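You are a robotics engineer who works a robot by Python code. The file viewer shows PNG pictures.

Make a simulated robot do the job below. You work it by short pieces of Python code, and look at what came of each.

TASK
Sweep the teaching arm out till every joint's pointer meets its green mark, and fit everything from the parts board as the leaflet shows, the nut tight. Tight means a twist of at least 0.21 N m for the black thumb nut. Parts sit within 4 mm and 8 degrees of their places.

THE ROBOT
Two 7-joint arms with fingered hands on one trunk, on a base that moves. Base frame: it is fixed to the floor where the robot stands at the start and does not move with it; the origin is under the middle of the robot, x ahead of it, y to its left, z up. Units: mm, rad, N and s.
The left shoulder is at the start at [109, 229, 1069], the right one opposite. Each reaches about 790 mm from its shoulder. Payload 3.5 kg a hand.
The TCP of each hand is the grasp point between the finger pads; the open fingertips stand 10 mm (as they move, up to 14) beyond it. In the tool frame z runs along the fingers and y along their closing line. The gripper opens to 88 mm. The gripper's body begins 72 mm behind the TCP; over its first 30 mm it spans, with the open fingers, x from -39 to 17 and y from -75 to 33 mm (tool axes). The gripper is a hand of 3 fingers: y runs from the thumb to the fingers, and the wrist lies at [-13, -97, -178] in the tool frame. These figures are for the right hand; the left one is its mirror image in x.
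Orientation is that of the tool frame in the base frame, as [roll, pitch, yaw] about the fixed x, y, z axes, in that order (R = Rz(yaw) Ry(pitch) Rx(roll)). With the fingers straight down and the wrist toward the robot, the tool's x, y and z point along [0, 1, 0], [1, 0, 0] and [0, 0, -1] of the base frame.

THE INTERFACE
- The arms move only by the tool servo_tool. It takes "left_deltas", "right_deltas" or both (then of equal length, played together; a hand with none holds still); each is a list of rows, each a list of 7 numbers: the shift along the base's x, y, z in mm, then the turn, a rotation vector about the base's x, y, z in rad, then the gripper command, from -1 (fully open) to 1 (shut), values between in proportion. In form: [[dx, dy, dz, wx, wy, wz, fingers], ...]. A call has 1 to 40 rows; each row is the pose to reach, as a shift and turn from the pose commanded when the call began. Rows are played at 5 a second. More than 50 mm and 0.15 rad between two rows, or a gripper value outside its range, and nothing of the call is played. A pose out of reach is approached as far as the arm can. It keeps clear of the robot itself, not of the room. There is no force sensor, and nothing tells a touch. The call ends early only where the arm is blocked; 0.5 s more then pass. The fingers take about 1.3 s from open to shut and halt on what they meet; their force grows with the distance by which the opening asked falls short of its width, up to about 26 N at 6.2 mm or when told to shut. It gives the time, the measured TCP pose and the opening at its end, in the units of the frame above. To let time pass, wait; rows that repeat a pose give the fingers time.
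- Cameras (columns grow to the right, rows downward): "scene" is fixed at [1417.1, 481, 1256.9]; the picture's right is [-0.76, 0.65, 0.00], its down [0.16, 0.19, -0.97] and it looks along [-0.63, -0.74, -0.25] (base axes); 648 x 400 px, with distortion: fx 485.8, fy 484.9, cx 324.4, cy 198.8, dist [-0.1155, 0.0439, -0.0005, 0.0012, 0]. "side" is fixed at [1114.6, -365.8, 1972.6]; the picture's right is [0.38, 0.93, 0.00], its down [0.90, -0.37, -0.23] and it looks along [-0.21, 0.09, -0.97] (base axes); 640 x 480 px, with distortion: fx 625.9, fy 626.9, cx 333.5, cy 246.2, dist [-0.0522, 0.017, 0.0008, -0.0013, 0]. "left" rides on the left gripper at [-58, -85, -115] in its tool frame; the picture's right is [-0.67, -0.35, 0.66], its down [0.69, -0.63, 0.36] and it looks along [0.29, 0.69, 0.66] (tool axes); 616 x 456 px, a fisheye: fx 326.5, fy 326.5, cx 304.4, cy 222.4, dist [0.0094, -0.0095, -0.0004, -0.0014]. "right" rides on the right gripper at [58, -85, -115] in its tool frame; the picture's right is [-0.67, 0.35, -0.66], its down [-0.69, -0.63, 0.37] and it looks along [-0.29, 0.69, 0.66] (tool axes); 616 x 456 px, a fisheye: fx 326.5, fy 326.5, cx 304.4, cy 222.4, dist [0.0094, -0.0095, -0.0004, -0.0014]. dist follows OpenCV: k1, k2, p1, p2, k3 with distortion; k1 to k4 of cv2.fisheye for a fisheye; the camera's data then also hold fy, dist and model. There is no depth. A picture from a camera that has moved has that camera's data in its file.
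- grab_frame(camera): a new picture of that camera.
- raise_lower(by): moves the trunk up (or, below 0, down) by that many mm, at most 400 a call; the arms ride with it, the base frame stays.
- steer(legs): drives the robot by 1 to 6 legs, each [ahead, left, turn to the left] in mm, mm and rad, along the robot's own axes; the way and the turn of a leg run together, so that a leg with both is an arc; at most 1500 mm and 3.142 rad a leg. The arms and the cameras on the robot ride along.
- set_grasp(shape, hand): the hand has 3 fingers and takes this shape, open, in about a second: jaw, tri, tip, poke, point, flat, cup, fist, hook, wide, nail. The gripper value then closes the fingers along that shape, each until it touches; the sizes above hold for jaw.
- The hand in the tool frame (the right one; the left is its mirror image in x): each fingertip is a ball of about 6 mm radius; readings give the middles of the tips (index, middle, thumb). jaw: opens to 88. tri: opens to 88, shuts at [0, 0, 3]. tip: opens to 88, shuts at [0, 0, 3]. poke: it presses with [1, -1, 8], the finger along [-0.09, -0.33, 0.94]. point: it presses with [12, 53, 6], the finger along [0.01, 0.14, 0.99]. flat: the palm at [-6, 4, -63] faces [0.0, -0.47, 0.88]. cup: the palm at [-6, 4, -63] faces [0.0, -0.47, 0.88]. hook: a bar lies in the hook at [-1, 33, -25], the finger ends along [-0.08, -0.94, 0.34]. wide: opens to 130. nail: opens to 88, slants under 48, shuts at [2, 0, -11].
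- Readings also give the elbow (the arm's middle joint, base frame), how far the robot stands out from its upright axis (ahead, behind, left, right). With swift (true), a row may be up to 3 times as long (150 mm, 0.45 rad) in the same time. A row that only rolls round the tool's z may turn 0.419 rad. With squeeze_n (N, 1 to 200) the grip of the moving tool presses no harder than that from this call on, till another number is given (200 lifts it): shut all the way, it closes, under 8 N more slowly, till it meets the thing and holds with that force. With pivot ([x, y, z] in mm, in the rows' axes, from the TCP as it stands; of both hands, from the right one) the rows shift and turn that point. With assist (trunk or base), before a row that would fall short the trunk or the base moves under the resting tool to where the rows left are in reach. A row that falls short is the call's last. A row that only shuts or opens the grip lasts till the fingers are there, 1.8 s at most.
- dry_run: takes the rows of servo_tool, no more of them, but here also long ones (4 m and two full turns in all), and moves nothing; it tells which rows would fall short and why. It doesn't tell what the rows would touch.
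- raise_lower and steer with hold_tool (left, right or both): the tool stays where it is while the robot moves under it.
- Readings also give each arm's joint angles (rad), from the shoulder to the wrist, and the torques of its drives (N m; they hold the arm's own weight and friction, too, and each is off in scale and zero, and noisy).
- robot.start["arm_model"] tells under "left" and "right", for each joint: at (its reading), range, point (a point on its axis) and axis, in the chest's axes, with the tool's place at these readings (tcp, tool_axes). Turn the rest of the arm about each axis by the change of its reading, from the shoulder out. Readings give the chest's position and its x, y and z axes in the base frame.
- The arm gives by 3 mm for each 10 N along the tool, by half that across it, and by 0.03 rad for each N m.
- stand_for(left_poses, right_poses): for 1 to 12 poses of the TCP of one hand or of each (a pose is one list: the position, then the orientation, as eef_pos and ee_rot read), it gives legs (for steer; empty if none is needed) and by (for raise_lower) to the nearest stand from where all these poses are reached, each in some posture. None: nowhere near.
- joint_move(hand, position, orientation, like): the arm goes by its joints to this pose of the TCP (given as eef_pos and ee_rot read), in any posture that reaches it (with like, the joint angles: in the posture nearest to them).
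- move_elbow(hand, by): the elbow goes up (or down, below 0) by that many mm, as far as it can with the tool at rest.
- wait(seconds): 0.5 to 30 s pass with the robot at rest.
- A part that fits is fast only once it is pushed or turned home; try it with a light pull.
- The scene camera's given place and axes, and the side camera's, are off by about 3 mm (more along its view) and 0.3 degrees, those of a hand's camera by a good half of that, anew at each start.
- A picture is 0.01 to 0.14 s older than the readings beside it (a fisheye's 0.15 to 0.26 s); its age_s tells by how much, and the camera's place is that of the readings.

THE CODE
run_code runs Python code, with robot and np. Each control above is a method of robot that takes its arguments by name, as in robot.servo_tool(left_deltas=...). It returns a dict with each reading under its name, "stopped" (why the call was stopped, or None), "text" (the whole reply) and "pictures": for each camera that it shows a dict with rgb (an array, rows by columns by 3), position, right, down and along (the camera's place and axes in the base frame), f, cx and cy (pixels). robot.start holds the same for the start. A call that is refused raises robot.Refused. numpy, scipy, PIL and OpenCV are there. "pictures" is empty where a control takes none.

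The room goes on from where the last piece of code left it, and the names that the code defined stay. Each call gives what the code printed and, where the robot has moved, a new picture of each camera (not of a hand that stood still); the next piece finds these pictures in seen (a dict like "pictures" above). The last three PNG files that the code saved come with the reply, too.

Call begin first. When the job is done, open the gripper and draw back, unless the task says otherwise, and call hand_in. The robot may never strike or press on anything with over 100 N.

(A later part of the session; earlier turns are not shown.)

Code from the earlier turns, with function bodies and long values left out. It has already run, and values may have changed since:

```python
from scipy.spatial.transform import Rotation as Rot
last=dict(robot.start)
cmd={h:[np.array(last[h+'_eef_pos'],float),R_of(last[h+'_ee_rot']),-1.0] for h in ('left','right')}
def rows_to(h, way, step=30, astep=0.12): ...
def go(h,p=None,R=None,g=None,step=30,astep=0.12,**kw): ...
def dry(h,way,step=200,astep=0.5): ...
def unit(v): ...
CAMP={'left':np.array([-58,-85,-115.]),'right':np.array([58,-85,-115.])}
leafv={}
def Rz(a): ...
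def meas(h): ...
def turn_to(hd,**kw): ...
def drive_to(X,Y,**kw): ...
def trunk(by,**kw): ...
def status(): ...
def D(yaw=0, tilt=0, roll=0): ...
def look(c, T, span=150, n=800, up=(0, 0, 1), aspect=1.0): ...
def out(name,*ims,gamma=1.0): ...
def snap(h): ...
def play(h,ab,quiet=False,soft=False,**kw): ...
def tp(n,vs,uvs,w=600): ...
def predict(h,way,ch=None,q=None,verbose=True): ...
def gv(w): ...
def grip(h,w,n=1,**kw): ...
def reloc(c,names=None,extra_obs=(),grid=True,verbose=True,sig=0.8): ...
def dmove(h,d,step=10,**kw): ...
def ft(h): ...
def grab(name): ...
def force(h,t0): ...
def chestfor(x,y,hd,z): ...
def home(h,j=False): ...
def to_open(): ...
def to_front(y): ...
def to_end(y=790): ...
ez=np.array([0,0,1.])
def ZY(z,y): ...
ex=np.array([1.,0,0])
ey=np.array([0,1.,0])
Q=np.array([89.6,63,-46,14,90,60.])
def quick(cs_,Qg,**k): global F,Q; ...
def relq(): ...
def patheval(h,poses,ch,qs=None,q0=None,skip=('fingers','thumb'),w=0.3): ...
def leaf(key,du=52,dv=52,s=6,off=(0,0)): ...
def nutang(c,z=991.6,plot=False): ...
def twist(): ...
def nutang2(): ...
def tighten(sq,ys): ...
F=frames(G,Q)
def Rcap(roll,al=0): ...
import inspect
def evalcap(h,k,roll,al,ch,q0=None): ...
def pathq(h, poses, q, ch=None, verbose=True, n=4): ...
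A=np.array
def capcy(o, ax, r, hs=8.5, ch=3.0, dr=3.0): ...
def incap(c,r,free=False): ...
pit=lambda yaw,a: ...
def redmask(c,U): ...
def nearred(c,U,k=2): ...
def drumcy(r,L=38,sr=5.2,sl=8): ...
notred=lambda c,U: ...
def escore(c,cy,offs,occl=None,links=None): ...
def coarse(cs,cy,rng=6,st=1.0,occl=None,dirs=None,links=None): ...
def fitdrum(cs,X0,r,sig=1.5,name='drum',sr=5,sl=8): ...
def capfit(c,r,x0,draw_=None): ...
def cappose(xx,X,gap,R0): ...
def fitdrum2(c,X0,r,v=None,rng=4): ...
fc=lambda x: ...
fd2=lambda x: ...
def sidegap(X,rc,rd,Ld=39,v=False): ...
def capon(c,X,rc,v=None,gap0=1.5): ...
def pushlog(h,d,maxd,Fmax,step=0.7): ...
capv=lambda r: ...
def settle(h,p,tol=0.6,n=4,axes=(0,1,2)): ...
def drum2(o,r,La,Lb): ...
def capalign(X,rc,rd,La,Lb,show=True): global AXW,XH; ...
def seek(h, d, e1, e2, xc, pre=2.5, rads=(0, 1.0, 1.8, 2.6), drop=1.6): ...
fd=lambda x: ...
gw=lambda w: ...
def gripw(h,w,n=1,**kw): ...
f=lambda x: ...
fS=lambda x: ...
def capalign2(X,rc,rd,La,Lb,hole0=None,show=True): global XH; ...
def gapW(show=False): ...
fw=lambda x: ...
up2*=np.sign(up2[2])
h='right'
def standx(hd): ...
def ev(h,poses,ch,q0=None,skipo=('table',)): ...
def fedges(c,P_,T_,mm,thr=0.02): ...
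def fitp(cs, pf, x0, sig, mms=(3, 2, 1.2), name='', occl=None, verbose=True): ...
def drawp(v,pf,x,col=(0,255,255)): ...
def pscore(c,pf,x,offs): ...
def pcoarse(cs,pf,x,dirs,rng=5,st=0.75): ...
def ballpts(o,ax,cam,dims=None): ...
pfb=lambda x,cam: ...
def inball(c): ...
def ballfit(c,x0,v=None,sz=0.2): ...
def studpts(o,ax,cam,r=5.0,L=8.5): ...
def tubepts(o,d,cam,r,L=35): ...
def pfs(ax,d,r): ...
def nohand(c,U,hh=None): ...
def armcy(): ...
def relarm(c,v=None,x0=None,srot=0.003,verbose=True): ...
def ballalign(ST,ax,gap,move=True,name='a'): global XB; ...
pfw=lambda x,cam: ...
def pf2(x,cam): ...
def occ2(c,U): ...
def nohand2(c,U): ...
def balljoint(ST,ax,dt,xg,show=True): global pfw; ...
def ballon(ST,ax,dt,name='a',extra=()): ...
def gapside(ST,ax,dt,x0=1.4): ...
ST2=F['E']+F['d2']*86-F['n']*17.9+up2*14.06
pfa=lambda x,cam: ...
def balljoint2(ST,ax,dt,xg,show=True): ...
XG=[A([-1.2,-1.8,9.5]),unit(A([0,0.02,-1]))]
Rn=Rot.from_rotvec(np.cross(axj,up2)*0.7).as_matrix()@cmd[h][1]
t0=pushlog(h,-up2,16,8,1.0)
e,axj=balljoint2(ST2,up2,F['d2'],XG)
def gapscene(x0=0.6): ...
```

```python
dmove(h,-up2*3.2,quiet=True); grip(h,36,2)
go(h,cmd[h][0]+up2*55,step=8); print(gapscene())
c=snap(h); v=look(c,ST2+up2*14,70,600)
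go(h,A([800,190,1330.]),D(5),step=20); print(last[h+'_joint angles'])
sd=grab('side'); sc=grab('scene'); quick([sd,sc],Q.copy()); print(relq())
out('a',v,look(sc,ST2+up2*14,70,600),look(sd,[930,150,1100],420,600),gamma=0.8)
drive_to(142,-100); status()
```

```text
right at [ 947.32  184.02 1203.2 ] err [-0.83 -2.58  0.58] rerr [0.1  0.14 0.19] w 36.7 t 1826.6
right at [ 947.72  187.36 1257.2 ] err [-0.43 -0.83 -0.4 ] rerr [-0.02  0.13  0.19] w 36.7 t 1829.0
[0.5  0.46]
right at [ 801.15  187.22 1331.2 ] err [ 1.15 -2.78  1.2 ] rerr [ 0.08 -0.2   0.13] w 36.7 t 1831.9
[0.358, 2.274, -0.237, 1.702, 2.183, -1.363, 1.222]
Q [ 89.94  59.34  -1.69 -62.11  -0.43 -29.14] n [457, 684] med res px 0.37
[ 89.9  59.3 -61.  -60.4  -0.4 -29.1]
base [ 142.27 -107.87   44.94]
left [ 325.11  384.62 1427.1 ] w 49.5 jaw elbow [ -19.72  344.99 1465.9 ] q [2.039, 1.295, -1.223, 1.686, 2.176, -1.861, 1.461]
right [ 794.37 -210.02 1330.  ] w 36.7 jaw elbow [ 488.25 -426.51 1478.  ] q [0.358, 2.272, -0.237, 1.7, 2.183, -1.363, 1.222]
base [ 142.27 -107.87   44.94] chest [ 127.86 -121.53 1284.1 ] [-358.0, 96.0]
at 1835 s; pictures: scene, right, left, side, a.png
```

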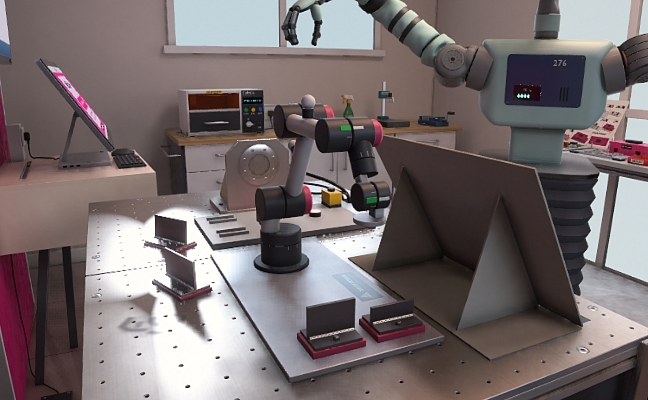

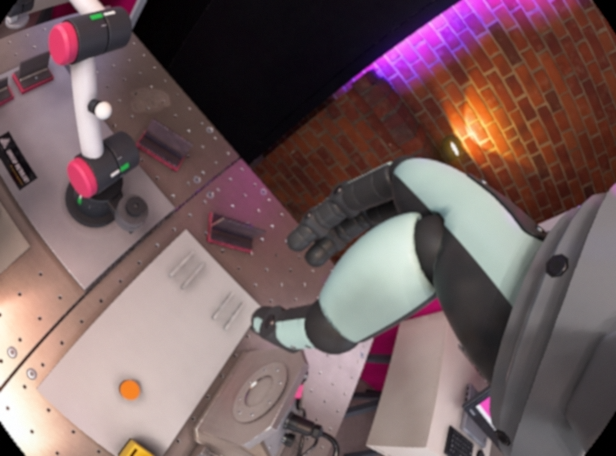

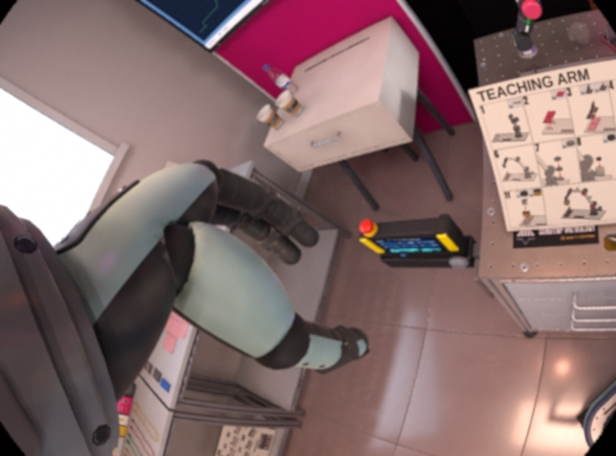

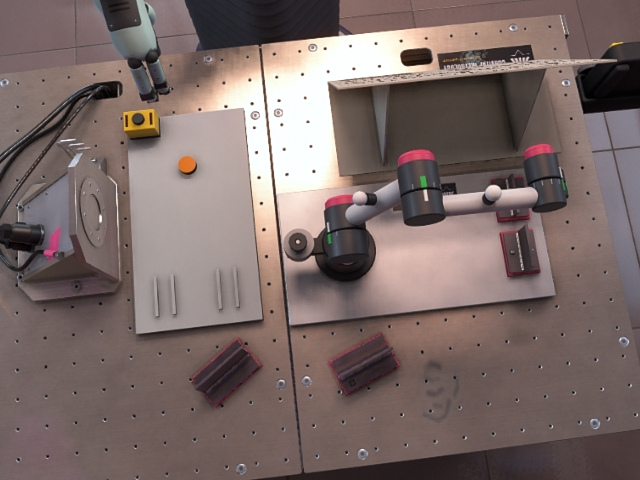

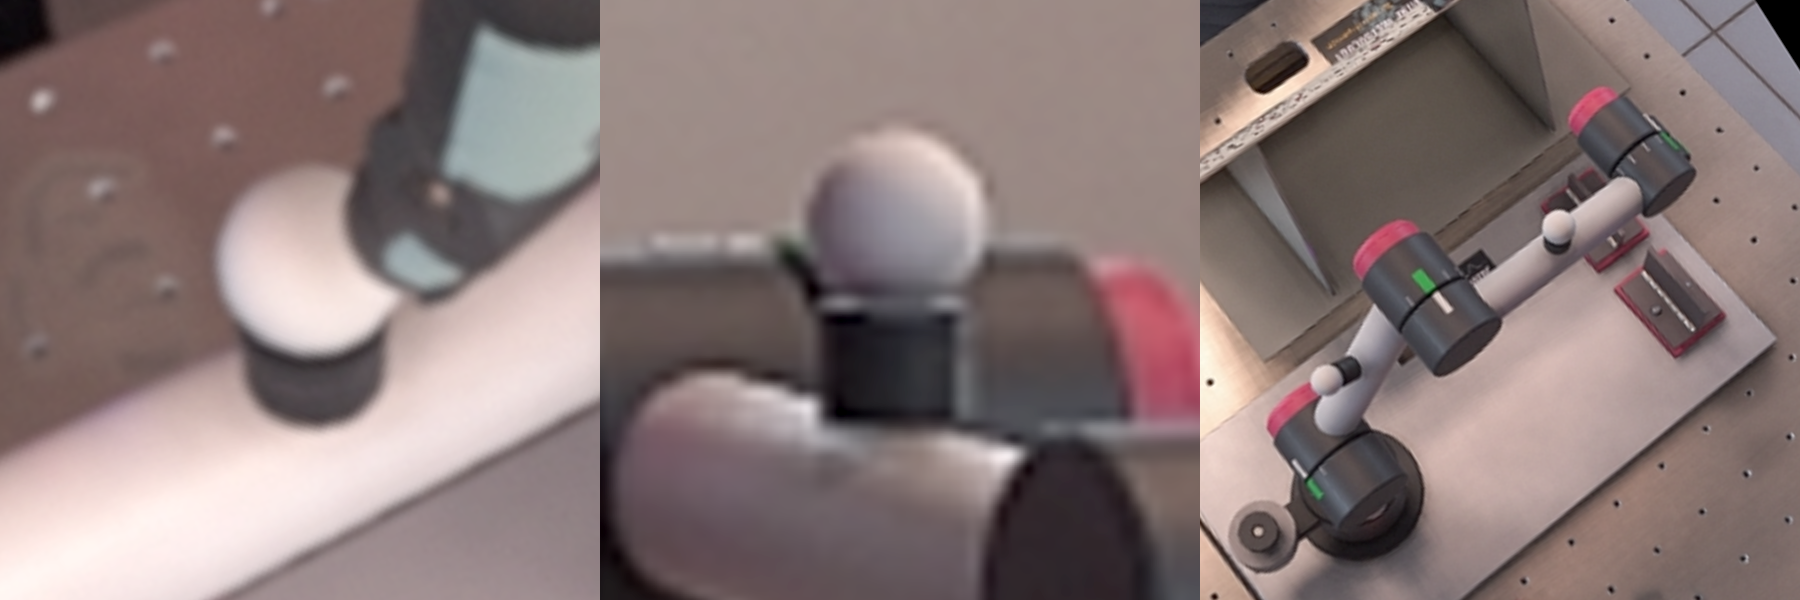

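```python
SCc=A([657.,-348,922])
def Rside(zdir,al,camup=True):
    # left hand; zdir horizontal approach direction; al>0 fingers point down; camera up or down
    zd=unit(zdir); z=zd*np.cos(np.radians(al))-ez*np.sin(np.radians(al)); y=np.cross(ez,zd)*(1 if camup else -1); return ZY(z,y)
print(Rside(-ey,0).round(1), 'cam',Rside(-ey,0)@CAMP['left'])
h='left'
for y,hd in ((-250,0),(-330,0),(-420,0),(-330,-25)):
    for z in (1040,1120,1200):
        ch=chestfor(standx(hd),y,hd,z); o=[]
        for al in (20,30):
            R=Rside(-ey,al); e,m,cl,qa,qb=patheval(h,[(SCc+ez*70-R[:,2]*30,R),(SCc,R)],ch); o.append(f"{al}: e{e} m{m} {cl} {qb}")
        print(y,hd,z,o[0]); print('      ',o[1])
FL=F['C6']+F['f']*33.1; print(FL)
for y in (800,890):
  for z in (1100,1200,1290):
    ch=chestfor(883,y,-90,z)
    for camup in (False,True):
        R=Rside(-ey,-20,camup); P=FL-ez*22; e,m,cl,qa,qb=patheval(h,[(P+[0,60,-25],R),(P,R)],ch); print('end',y,z,camup,e,m,cl,qb)
```

```text
[[ 0.  1. -0.]
 [ 0.  0. -1.]
 [-1.  0. -0.]] cam [-85. 115.  58.]
-250 0 1040 20: e0.0 m0.12 [(-106, 'upper', 'table'), (-99, 'fore', 'table')] [ 0.8  0.3 -0.6  2.3  0.7 -1.4  2.1]
       30: e0.0 m0.15 [(-100, 'upper', 'table'), (-94, 'fore', 'table')] [ 1.   0.4 -0.7  2.3  0.8 -1.6  2.3]
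-250 0 1120 20: e0.0 m0.26 [(-35, 'upper', 'table'), (-28, 'fore', 'table')] [ 0.6  0.4 -0.8  2.1  0.5 -0.9  2. ]
       30: e0.0 m0.25 [(-35, 'upper', 'table'), (-30, 'fore', 'table')] [ 0.7  0.4 -0.8  2.1  0.6 -1.2  2.1]
-250 0 1200 20: e0.0 m0.46 [(23, 'fingers', 'table'), (28, 'wrist', 'table')] [ 0.5  0.4 -0.9  1.8  0.3 -0.6  1.9]
       30: e0.0 m0.43 [(23, 'fingers', 'table'), (30, 'thumb', 'table')] [ 0.6  0.4 -0.9  1.9  0.4 -0.8  2. ]
-330 0 1040 20: e0.0 m0.0 [(-63, 'upper', 'table'), (-60, 'fore', 'table')] [ 0.7  0.6 -0.5  2.4  0.8 -1.2  2.1]
       30: e0.0 m0.02 [(-76, 'upper', 'table'), (-69, 'fore', 'table')] [ 0.9  0.7 -0.6  2.5  0.9 -1.4  2.3]
-330 0 1120 20: e0.0 m0.15 [(-3, 'fore', 'table'), (16, 'upper', 'table')] [ 0.6  0.7 -0.7  2.2  0.6 -0.8  1.9]
       30: e0.0 m0.13 [(-4, 'upper', 'table'), (2, 'fore', 'table')] [ 0.7  0.7 -0.8  2.3  0.7 -1.   2. ]
-330 0 1200 20: e0.0 m0.37 [(23, 'fingers', 'table'), (28, 'wrist', 'table')] [ 0.5  0.6 -0.9  1.9  0.4 -0.4  1.9]
       30: e0.0 m0.32 [(23, 'fingers', 'table'), (30, 'thumb', 'table')] [ 0.6  0.7 -0.9  2.   0.5 -0.7  1.9]
-420 0 1040 20: e1.5 m0.0 [(6, 'fore', 'table'), (13, 'upper', 'table')] [ 0.6  1.2 -0.5  2.5  0.9 -0.7  2.1]
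       30: e8.7 m0.0 [(22, 'fingers', 'table'), (29, 'thumb', 'table')] [ 0.8  1.3 -0.6  2.5  0.9 -0.8  2.2]
-420 0 1120 20: e0.0 m0.14 [(23, 'fingers', 'table'), (28, 'wrist', 'table')] [ 0.5  1.  -0.7  2.3  0.7 -0.5  1.9]
       30: e0.0 m0.1 [(23, 'fingers', 'table'), (30, 'thumb', 'table')] [ 0.6  1.1 -0.7  2.3  0.7 -0.7  2. ]
-420 0 1200 20: e0.0 m0.35 [(23, 'fingers', 'table'), (28, 'wrist', 'table')] [ 0.5  0.9 -0.9  2.   0.5 -0.2  1.8]
       30: e0.0 m0.29 [(23, 'fingers', 'table'), (30, 'thumb', 'table')] [ 0.5  1.  -0.9  2.1  0.6 -0.4  1.9]
-330 -25 1040 20: e236.2 m0.0 [(-2, 'thumb', 'table'), (15, 'fingers', 'table')] [ 2.1  1.9 -2.3  2.5 -0.3 -0.7  3. ]
       30: e144.1 m0.0 [(22, 'thumb', 'table'), (25, 'fingers', 'table')] [ 1.9  1.9 -2.   2.5  0.2 -0.8  3. ]
-330 -25 1120 20: e0.0 m0.02 [(23, 'fingers', 'table'), (28, 'wrist', 'table')] [ 0.1  1.1 -0.3  2.4  0.3 -0.6  2.4]
       30: e11.1 m0.0 [(23, 'fingers', 'table'), (30, 'thumb', 'table')] [ 0.3  1.3 -0.5  2.4  0.4 -0.8  2.5]
-330 -25 1200 20: e0.0 m0.23 [(23, 'fingers', 'table'), (28, 'wrist', 'table')] [ 0.   0.8 -0.4  2.1  0.3 -0.4  2. ]
       30: e0.0 m0.17 [(23, 'fingers', 'table'), (30, 'thumb', 'table')] [ 0.1  0.9 -0.4  2.2  0.4 -0.7  2. ]
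[ 912.75  306.9  1066.04]
end 800 1100 False 0.0 0.03 [(19, 'cam', 'table'), (34, 'cam', 'tees')] [ 1.7  0.9 -1.9  2.4 -0.3 -1.6  0.9]
end 800 1100 True 99.2 0.0 [(12, 'fore', 'table'), (32, 'wrist', 'table')] [ 0.4 -0.4 -0.6  1.8 -1.5 -1.5  3. ]
end 800 1200 False 0.0 0.37 [(19, 'cam', 'table'), (34, 'cam', 'tees')] [ 1.4  0.8 -1.9  2.  -0.6 -1.5  0.9]
end 800 1200 True 227.5 0.0 [(27, 'thumb', 'tees'), (29, 'fore', 'table')] [ 0.3 -0.4 -0.6  1.5 -1.5 -1.5  3. ]
end 800 1290 False 0.0 0.65 [(19, 'cam', 'table'), (34, 'cam', 'tees')] [ 1.1  0.6 -1.9  1.7 -0.8 -1.5  1.1]
end 800 1290 True 345.8 0.0 [(23, 'thumb', 'tees'), (31, 'palm', 'tarm')] [ 0.3 -0.3 -0.5  1.1 -1.6 -1.6  3. ]
end 890 1100 False 0.0 0.29 [(19, 'cam', 'table'), (34, 'cam', 'tees')] [ 1.7  0.9 -1.7  2.  -0.5 -1.2  0.8]
end 890 1100 True 120.1 0.0 [(18, 'fore', 'table'), (32, 'wrist', 'table')] [ 0.7 -0.4 -0.3  1.5 -1.5 -1.4  3. ]
end 890 1200 False 0.0 0.64 [(19, 'cam', 'table'), (34, 'cam', 'tees')] [ 1.4  0.7 -1.8  1.7 -0.7 -1.2  1. ]
end 890 1200 True 246.7 0.0 [(25, 'thumb', 'tees'), (30, 'fore', 'table')] [ 0.6 -0.4 -0.3  1.1 -1.5 -1.5  3. ]
end 890 1290 False 0.0 0.76 [(19, 'cam', 'table'), (34, 'cam', 'tees')] [ 1.1  0.5 -1.8  1.3 -0.9 -1.2  1.2]
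end 890 1290 True 387.4 0.0 [(25, 'thumb', 'tees'), (31, 'palm', 'tarm')] [ 0.7 -0.4 -0.2  0.7 -1.5 -1.6  3. ]
at 1835 s; pictures: none, as the robot has not moved
```

```python
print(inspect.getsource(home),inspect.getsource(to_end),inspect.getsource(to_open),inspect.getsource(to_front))
h='right'
way=[(A([660,10,1330.]),D(45,5),gv(48))]; predict(h,way); dry(h,way)
play(h,rows_to(h,way,25,0.1)); print(last[h+'_joint angles'])
turn_to(0); drive_to(218,-280); status()
```

```text
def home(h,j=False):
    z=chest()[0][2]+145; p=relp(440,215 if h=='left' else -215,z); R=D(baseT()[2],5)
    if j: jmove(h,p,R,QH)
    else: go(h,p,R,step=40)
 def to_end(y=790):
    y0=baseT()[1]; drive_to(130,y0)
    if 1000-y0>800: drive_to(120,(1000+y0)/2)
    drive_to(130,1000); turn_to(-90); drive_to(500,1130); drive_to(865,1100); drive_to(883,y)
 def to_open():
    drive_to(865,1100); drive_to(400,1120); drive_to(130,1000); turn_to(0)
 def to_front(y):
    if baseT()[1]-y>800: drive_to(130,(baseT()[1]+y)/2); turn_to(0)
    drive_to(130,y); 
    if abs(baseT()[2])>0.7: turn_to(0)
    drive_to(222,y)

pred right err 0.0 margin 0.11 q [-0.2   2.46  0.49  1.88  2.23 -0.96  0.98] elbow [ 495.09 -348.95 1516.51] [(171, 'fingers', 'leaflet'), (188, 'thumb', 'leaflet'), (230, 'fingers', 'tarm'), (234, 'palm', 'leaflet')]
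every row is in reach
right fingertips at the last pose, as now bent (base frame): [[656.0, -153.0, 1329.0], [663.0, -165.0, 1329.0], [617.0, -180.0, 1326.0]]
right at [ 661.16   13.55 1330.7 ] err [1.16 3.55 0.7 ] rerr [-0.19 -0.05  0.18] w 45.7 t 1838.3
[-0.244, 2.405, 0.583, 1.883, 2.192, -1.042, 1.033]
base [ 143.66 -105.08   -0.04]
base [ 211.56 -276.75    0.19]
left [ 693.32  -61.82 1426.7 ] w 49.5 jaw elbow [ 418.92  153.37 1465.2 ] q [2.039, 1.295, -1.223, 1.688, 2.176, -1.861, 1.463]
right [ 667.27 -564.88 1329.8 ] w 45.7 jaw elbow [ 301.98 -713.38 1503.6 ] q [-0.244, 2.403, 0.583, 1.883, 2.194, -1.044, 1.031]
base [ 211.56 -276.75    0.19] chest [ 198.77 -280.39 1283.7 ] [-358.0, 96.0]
at 1843 s; pictures: scene, right, left, side
```

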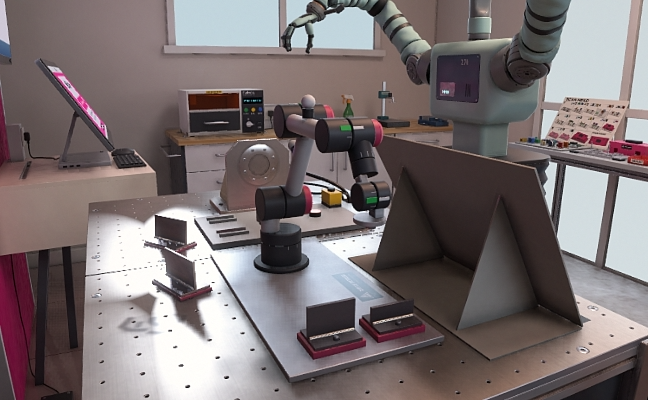

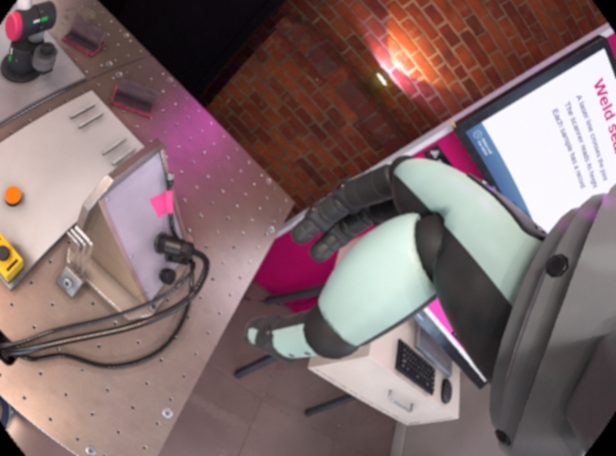

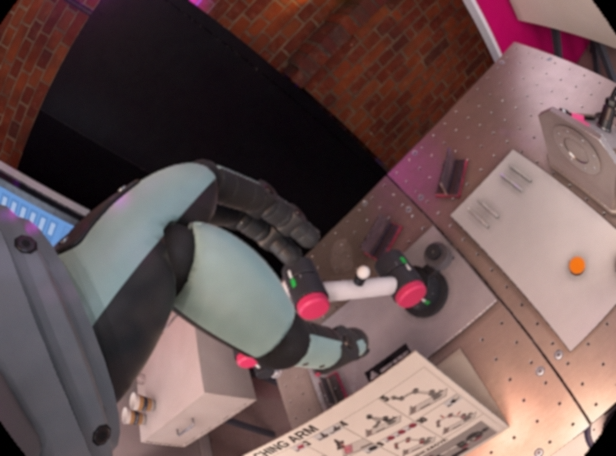

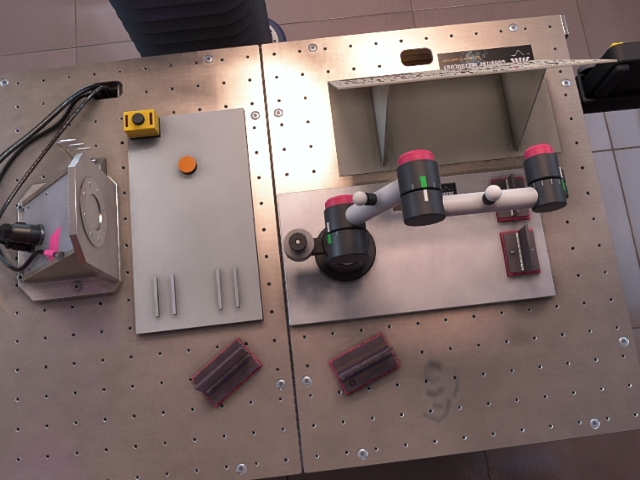

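```python
home('right',j=True); print(last['right_joint angles'])
trunk(-110); status()
LC=A([741.8,-267.9,906.5])
way=[(A([700,-420,1120.]),D(10,0),gv(46)),(A([700,-370,1010.]),D(0,0),None)]
predict(h,way+[(LC+ez*60,D(15),None),(LC,D(15),None)]); dry(h,way+[(LC+ez*60,D(15),None),(LC,D(15),None)])
```

```text
[]
[0.53 0.29 1.5 ] [2.058, 1.353, -1.166, 1.82, 2.264, -1.958, 1.592]
[2.058, 1.353, -1.166, 1.82, 2.264, -1.958, 1.592]
chest [ 223.53 -276.77 1172.3 ] [-248.0, 206.0]
left [ 691.46  -58.92 1317.8 ] w 49.5 jaw elbow [ 436.23  163.39 1351.9 ] q [2.143, 1.365, -1.19, 1.777, 2.236, -1.932, 1.541]
right [ 652.17 -490.26 1320.6 ] w 45.7 jaw elbow [ 416.77 -727.28 1357.5 ] q [2.213, 1.426, -1.196, 1.899, 2.328, -1.986, 1.649]
base [ 211.51 -276.55    0.19] chest [ 223.53 -276.77 1172.3 ] [-248.0, 206.0]
pred right err 0.0 margin 0.4 q [ 1.48  0.6  -1.45  1.68  1.18 -1.35  1.73] elbow [ 575.1  -574.83 1148.07] [(9, 'fingers', 'table'), (11, 'fingers', 'fixture'), (13, 'thumb', 'table'), (21, 'palm', 'fixture')]
every row is in reach
right fingertips at the last pose, as now bent (base frame): [[669.0, -456.0, 902.0], [669.0, -471.0, 902.0], [610.0, -460.0, 903.0]]
at 1848 s; pictures: scene, right, left, side
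```

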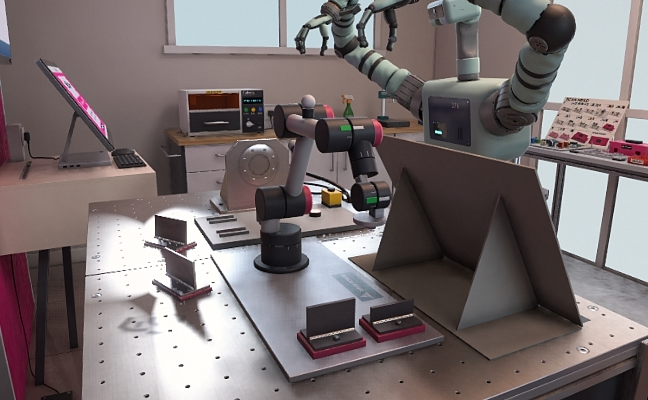

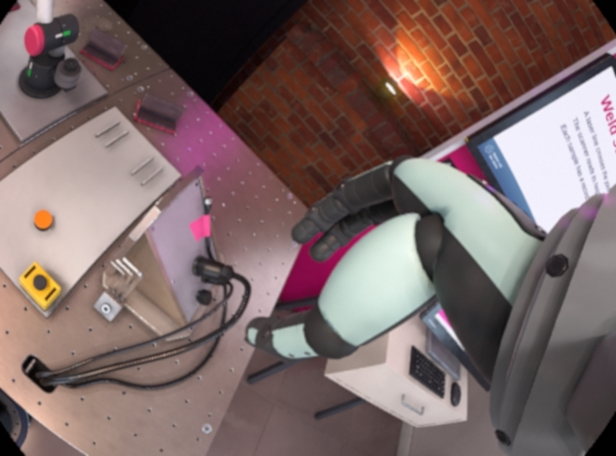

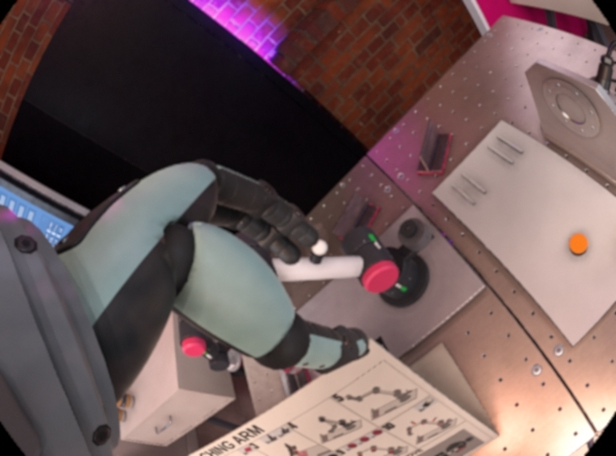

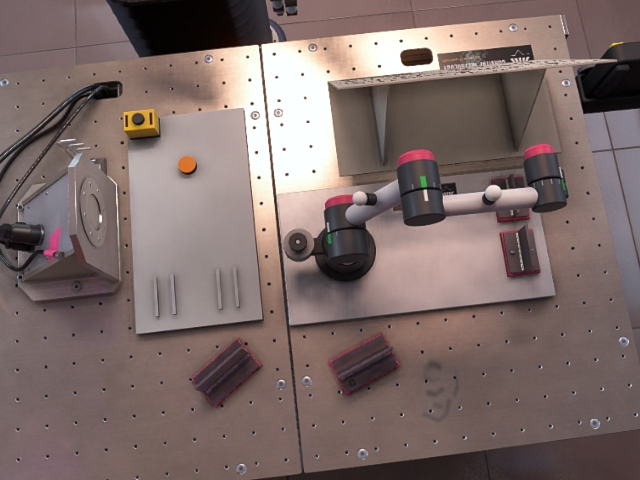

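```python
SVN=[]
for p,R in ((A([660,-400,1150.]),D(10)),(A([660,-360,1010.]),D(35)),(A([670,-350,1020.]),D(-10)),(A([680,-320,1000.]),D(-45))):
    predict(h,[(p,R,None)]); go(h,p,R,gv(46),step=20); SVN.append(reloc(snap(h),names=[]))
SC0=A([657,-348,925.])
out('a',*[look(cc,SC0,110,620) for cc in SVN[1:]],gamma=0.7)
out('b',look(SVN[0],SC0,110,620),look(grab('scene'),SC0,110,620),look(SVN[-1],LC,60,620),gamma=0.7)
```

```text
pred right err 0.0 margin 0.34 q [ 1.89  1.24 -1.24  2.17  1.92 -1.64  1.73] elbow [ 482.76 -703.2  1305.17] [(79, 'fingers', 'fixture'), (130, 'palm', 'fixture'), (133, 'thumb', 'fixture'), (197, 'wrist', 'fixture')]
right at [ 659.72 -400.67 1148.1 ] err [-0.28 -0.67 -1.9 ] rerr [ 0.11  0.05 -0.06] w 46.1 t 1850.5
reloc n 23 [ 0.13 -0.6   0.53] [-0.04 -0.01 -0.02] rms 0.19116849470486613 tcp [ 659.79 -401.04 1149.6 ] tcp-cmd [-0.21 -1.04 -0.4 ]
pred right err 0.0 margin 0.28 q [ 1.47  1.11 -1.24  2.21  1.45 -1.27  1.31] elbow [ 515.09 -703.45 1205.26] [(49, 'fingers', 'fixture'), (61, 'thumb', 'fixture'), (69, 'palm', 'fixture'), (92, 'wrist', 'fixture')]
right at [ 659.6  -360.78 1009.6 ] err [-0.4  -0.78 -0.4 ] rerr [ 0.15  0.29 -0.02] w 46.1 t 1853.0
reloc n 19 [-0.33  0.56 -0.03] [-0.02 -0.01 -0.07] rms 0.17731933644647613 tcp [ 659.55 -359.56 1009.77] tcp-cmd [-0.45  0.44 -0.23]
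pred right err 0.0 margin 0.29 q [ 1.76  0.88 -1.46  2.14  1.66 -1.86  2.45] elbow [ 554.96 -627.24 1252.5 ] [(44, 'fingers', 'fixture'), (58, 'palm', 'fixture'), (64, 'thumb', 'fixture'), (96, 'wrist', 'fixture')]
right at [ 670.09 -349.79 1017.3 ] err [ 0.09  0.21 -2.7 ] rerr [ 0.2   0.12 -0.34] w 46.1 t 1855.4
reloc n 12 [ 0.36 -0.33  0.21] [-0.05 -0.01  0.04] rms 0.18973858885342157 tcp [ 670.53 -350.2  1018.67] tcp-cmd [ 0.53 -0.2  -1.33]
pred right err 9.7 margin 0.0 q [ 2.06  0.56 -1.79  1.83  2.05 -1.87  3.  ] elbow [ 563.37 -514.18 1306.98] [(46, 'fingers', 'fixture'), (59, 'palm', 'fixture'), (85, 'thumb', 'fixture'), (102, 'fingers', 'table')]
right at [ 679.69 -321.06  997.3 ] err [-0.31 -1.06 -2.7 ] rerr [ 0.1  -0.15 -0.17] w 46.1 t 1858.3
reloc n 6 [ 0.08 -0.77  0.34] [ 0.01 -0.01 -0.01] rms 0.21885673409168108 tcp [ 680.1  -320.75  998.17] tcp-cmd [ 0.1  -0.75 -1.83]
at 1859 s; pictures: scene, right, side, a.png, b.png
```

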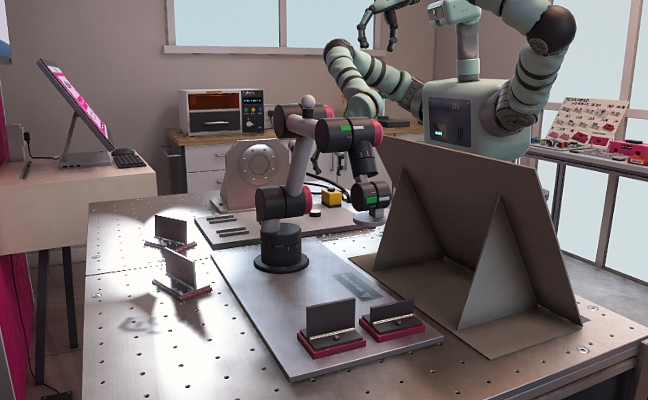

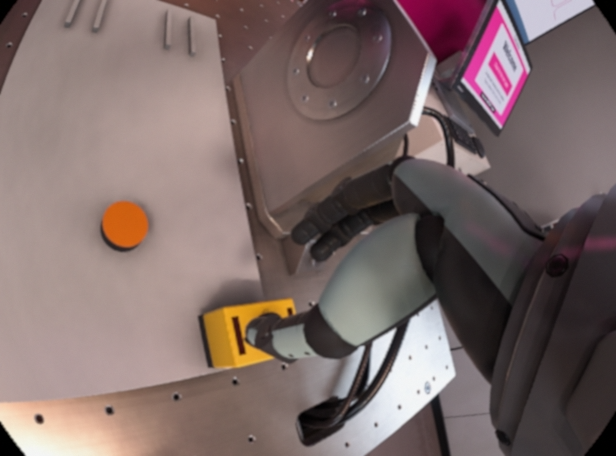

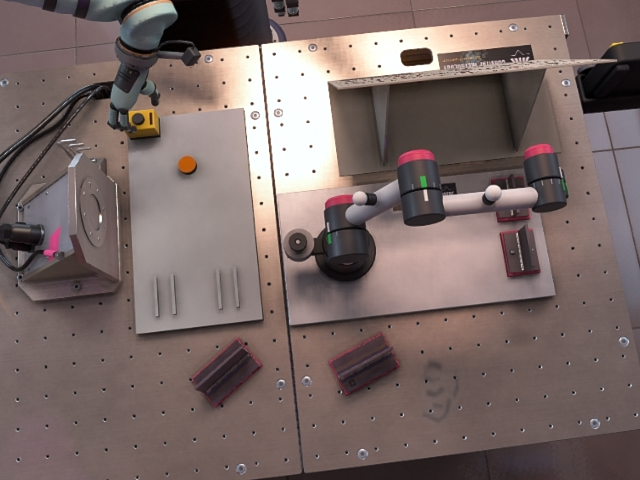

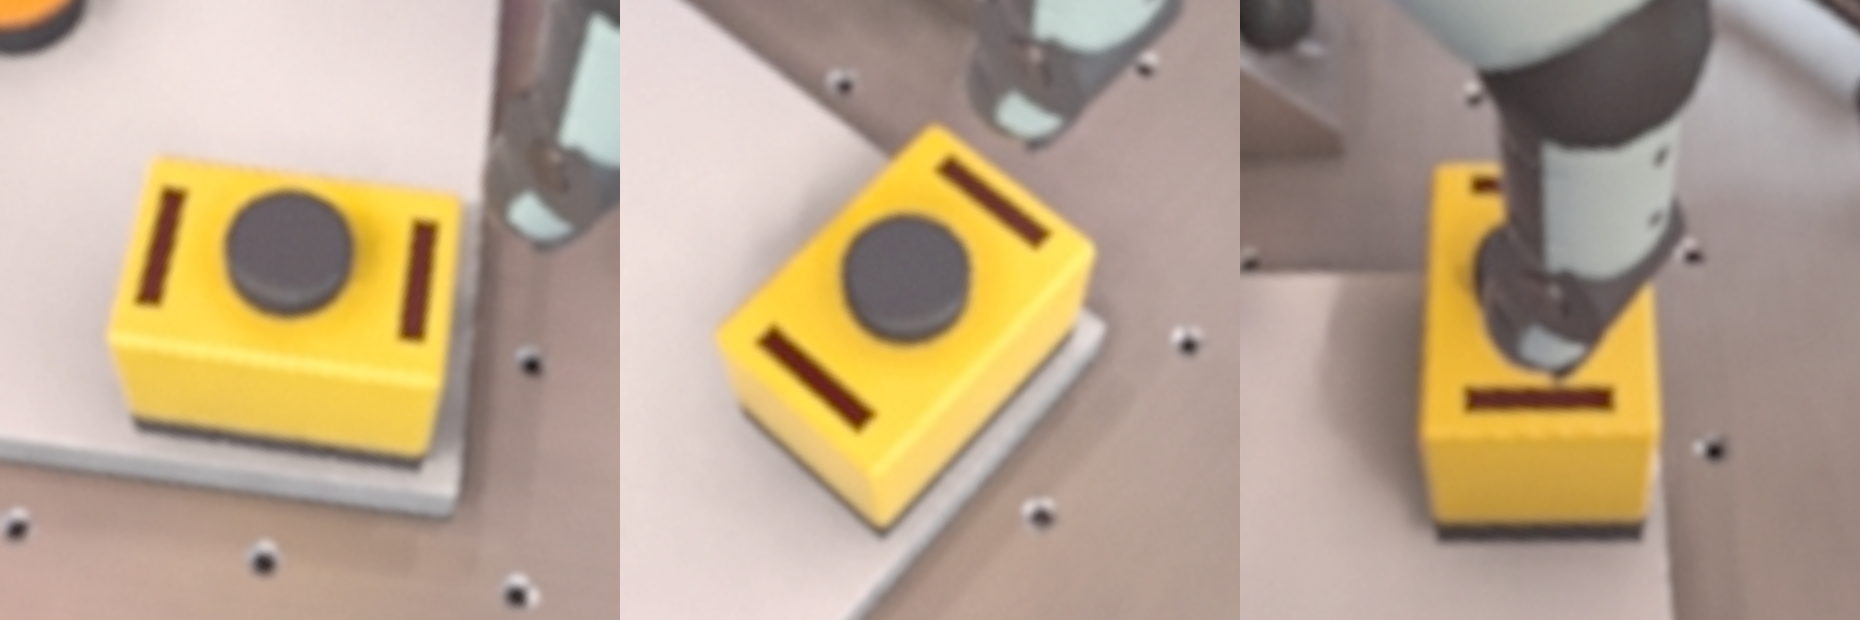

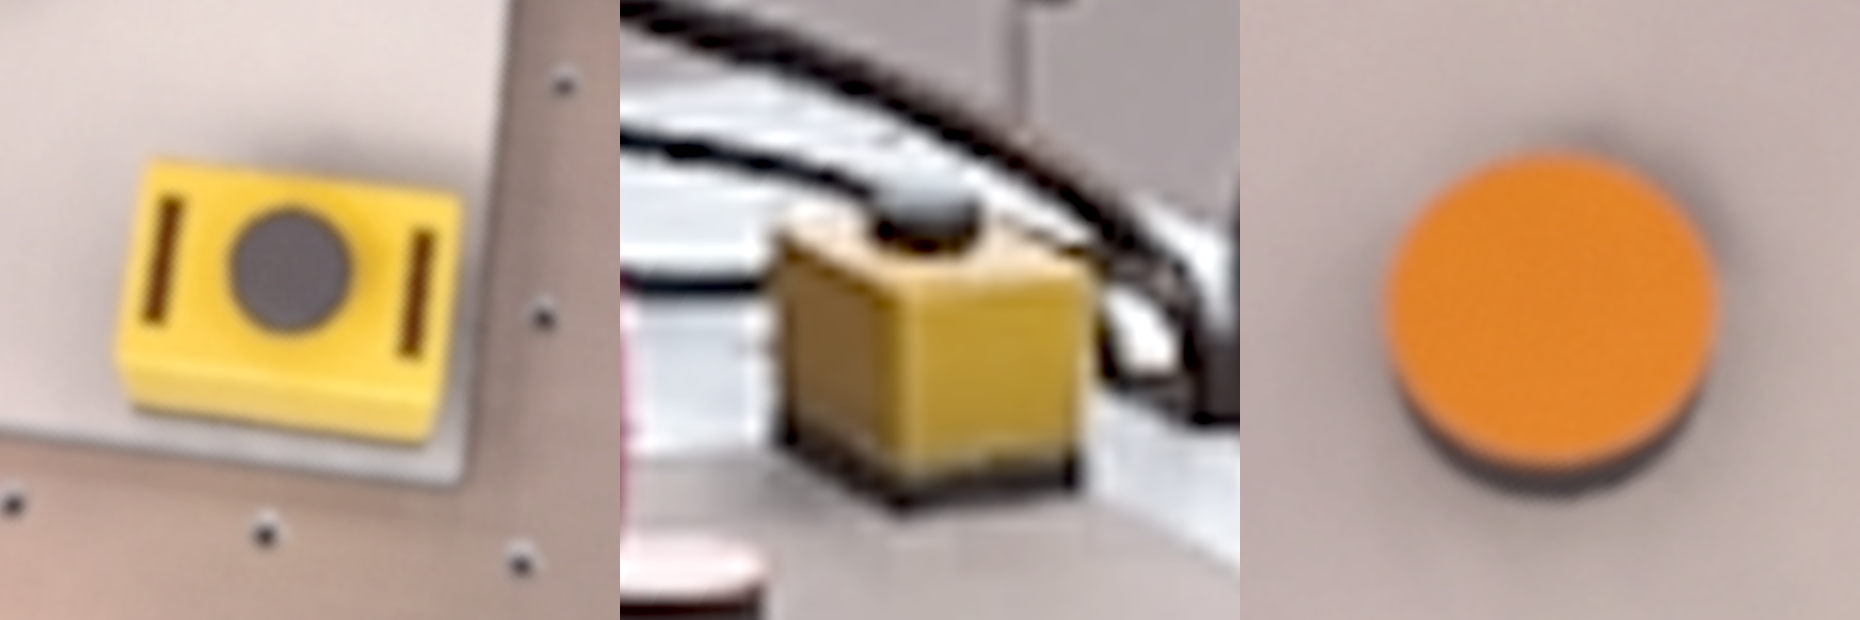

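```python
import inspect
print(len(SVN), [type(v) for v in SVN])
print(SVN[0].keys() if isinstance(SVN[0],dict) else None)
status()
```

```text
4 [<class 'dict'>, <class 'dict'>, <class 'dict'>, <class 'dict'>]
dict_keys(['position', 'right', 'down', 'along', 'f', 'cx', 'cy', 'fy', 'dist', 'model', 'age_s', 'rgb', 'name', 'tool', 'cmd'])
left [ 692.66  -56.19 1314.7 ] w 49.5 jaw elbow [ 437.43  163.21 1349.6 ] q [2.152, 1.365, -1.19, 1.772, 2.243, -1.939, 1.545]
right [ 679.69 -321.06  997.3 ] w 46.1 jaw elbow [ 560.36 -509.64 1316.9 ] q [2.115, 0.55, -1.847, 1.84, 2.054, -1.801, 3.019]
base [ 211.39 -276.49    0.19] chest [ 224.56 -275.65 1171.  ] [-248.0, 206.0]
at 1859 s; pictures: none, as the robot has not moved
```

```python
ims=[look(v,A([657,-348,922]),span=130,n=480) for v in SVN]
ims=[i[0] if isinstance(i,tuple) else (i['rgb'] if isinstance(i,dict) else i) for i in ims]
out('sv',*ims)
```

```text
at 1859 s; pictures: sv.png
```

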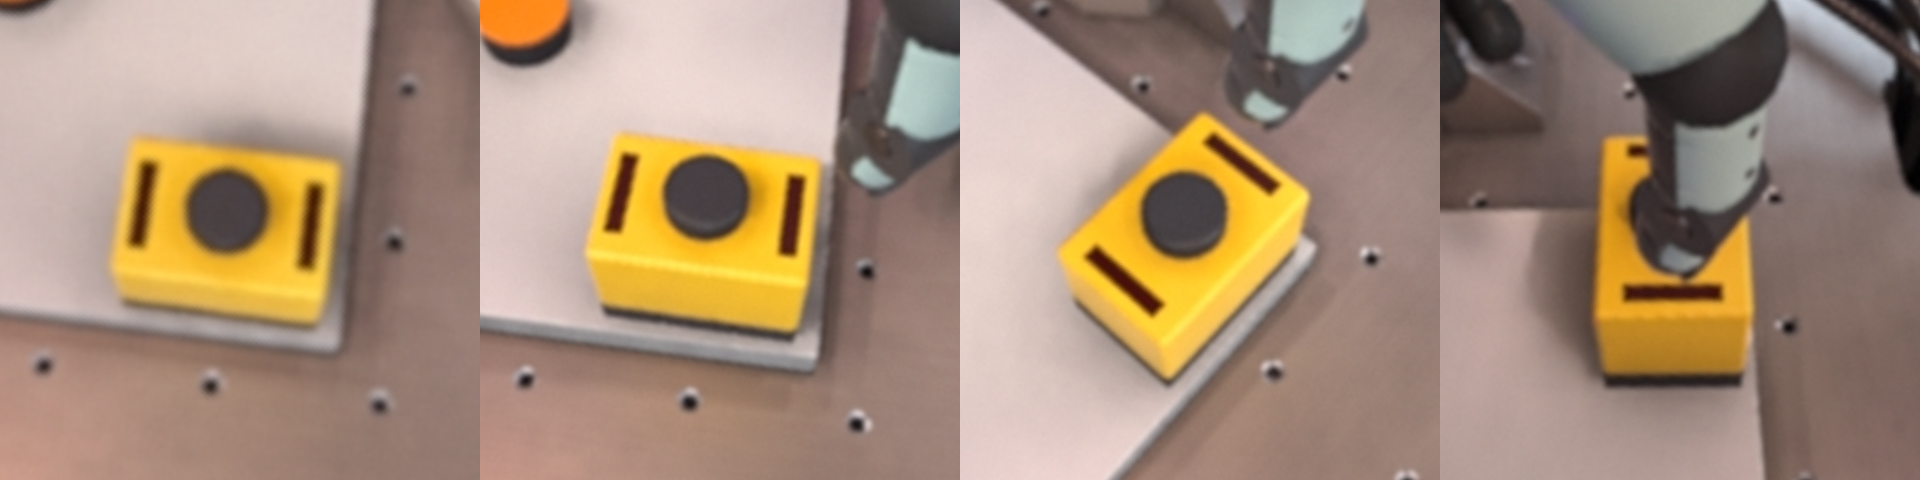

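```python
print(list(leafv.keys()))
out('lf',leaf((375,75),du=56,dv=56,s=8,off=(0,-25)),leaf((250,72),du=56,dv=56,s=8,off=(0,-25)))
```

```text
[(375, 215), (375, 130), (375, 75), (293, 215), (212, 215), (131, 215), (50, 215), (50, 130), (131, 130), (212, 130), (293, 130), (250, 72), (90, 72)]
at 1859 s; pictures: lf.png
```

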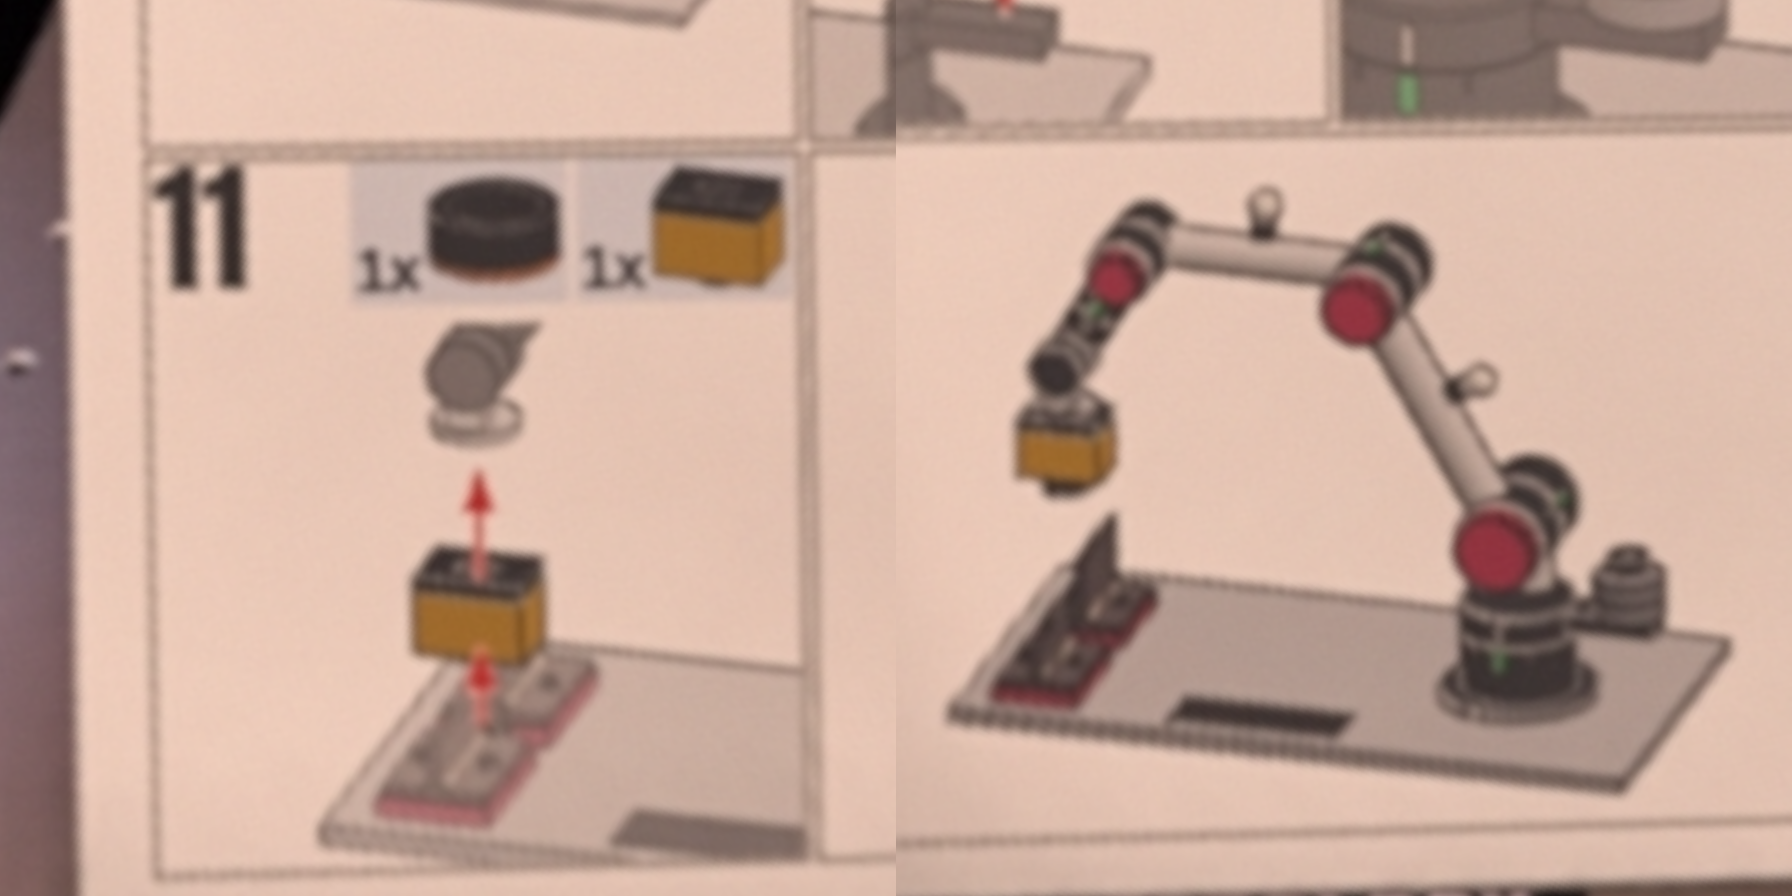

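```python
def seg(a,b,n=12,m=0.12):
    a=A(a,float);b=A(b,float); t=np.linspace(m,1-m,n)[:,None]; return a+(b-a)*t, np.tile(unit(b-a),(n,1))
def boxhit(o,P,lo,hi):
    d=o-P; d=np.where(np.abs(d)<1e-9,1e-9,d); t1=(lo-P)/d; t2=(hi-P)/d
    tn=np.minimum(t1,t2).max(1); tf=np.maximum(t1,t2).min(1)
    return (tn<tf)&(tf>1e-3)&(tn<1)
def boxedges(lo,hi,n=12,which='tbv'):
    P=[];T=[]
    cs=[(lo[0],lo[1]),(hi[0],lo[1]),(hi[0],hi[1]),(lo[0],hi[1])]
    for i in range(4):
        a=cs[i];b=cs[(i+1)%4]
        if 't' in which: p,t=seg([*a,hi[2]],[*b,hi[2]],n);P.append(p);T.append(t)
        if 'b' in which: p,t=seg([*a,lo[2]],[*b,lo[2]],n);P.append(p);T.append(t)
        if 'v' in which: p,t=seg([*a,lo[2]],[*a,hi[2]],max(3,n//2));P.append(p);T.append(t)
    return np.vstack(P),np.vstack(T)
def circ(r,z,n=36):
    a=np.linspace(0,2*np.pi,n,endpoint=False); return np.c_[r*np.cos(a),r*np.sin(a),np.full(n,z)],np.c_[-np.sin(a),np.cos(a),0*a]
def cylhit(o,P,r,z0,z1):
    t=np.linspace(0.002,0.25,60)[None,:,None]; X=P[:,None]+(o-P)[:,None]*t
    return ((np.hypot(X[...,0],X[...,1])<r-0.3)&(X[...,2]>z0+0.2)&(X[...,2]<z1-0.2)).any(1)
def scanmodel(c,R,dim,cam,cap=None):
    # local: z from plate face (0) toward the lens, y long side
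    wx,wy,hp,hb,rl,hl,ins=dim; o=R.T@(cam-c)
    lo=A([-wx/2,-wy/2,hp]);hi=A([wx/2,wy/2,hb]); lo2=A([-wx/2+ins,-wy/2+ins,0]);hi2=A([wx/2-ins,wy/2-ins,hp])
    P1,T1=boxedges(lo,hi); P2,T2=boxedges(lo2,hi2,which='b')
    if cap is not None: rl,hl=cap
    P3,T3=circ(rl,hb+hl); P4,T4=circ(rl,hb)
    P=np.vstack([P1,P2,P3,P4]);T=np.vstack([T1,T2,T3,T4])
    m=~boxhit(o,P,lo+0.3,hi-0.3)&~boxhit(o,P,lo2+0.3,hi2-0.3)&~cylhit(o,P,rl,hb,hb+hl)
    return c+P@R.T,T@R.T,m
def pfS(x,cam): return scanmodel(A([x[0],x[1],896.3]),Rz(np.radians(x[2])),x[3:],cam)
vs=[look(v,A([657,-348,922]),span=130,n=480) for v in SVN]
c1=tp('nl',vs[:3],[(112,268),(587,255),(1059,255)],w=480)
c2=tp('nr',vs[:3],[(328,289),(806,278),(1167,353)],w=480)
c3=tp('fr',vs[:3],[(342,158),(822,156),(1311,194)],w=480)
c4=tp('fl',vs[:3],[(134,136),(616,133),(1204,112)],w=480)
```

```text
nl [ 648.93 -316.45  946.81] [39.0, 48.8, 94.1]
nr [ 676.67 -364.61  819.57] [40.0, 55.2, 71.7]
fr [ 651.29 -367.05  969.88] [65.6, 25.9, 90.6]
fl [ 644.26 -332.16 1008.13] [47.8, 64.3, 33.4]
at 1859 s; pictures: none, as the robot has not moved
```

```python
c1=tp('nl',vs[:3],[(112,268),(587,255),(1167,353)],w=480)
c2=tp('nr',vs[:3],[(328,289),(806,278),(1311,194)],w=480)
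c3=tp('fr',vs[:3],[(342,158),(822,156),(1204,112)],w=480)
c4=tp('fl',vs[:3],[(134,136),(616,133),(1059,255)],w=480)
cc=(c1+c2+c3+c4)/4; d=(c1-c2+c4-c3)/2; print(cc,np.linalg.norm(d),np.linalg.norm((c4-c1+c3-c2)/2),np.degrees(np.arctan2(-d[0],d[1])))
x0=[cc[0],cc[1],np.degrees(np.arctan2(-d[0],d[1])),np.linalg.norm((c4-c1+c3-c2)/2),np.linalg.norm(d),7,cc[2]-896.3,11,7,1]
XS=fitp(SVN,pfS,x0,[3,3,4,3,3,3,3,2,2,1])
out('sv',*[drawp(look(v,A([657,-348,922]),span=110,n=480),pfS,XS) for v in SVN])
```

```text
nl [ 640.64 -316.6   935.5 ] [3.8, 2.2, 6.4]
nr [ 641.29 -371.95  937.58] [5.6, 2.6, 6.8]
fr [ 677.94 -372.44  936.3 ] [2.5, 1.1, 3.4]
fl [ 677.33 -316.97  936.12] [2.2, 1.4, 3.6]
[ 659.3  -344.49  936.37] 55.42326038662783 36.67185395953691 0.6521406297125851
 [ 659.09 -344.45   -0.52   36.85   55.53    7.31   40.14   10.6     6.65    1.36] n [140, 136, 164, 107] med px 0.18
at 1859 s; pictures: sv.png
```

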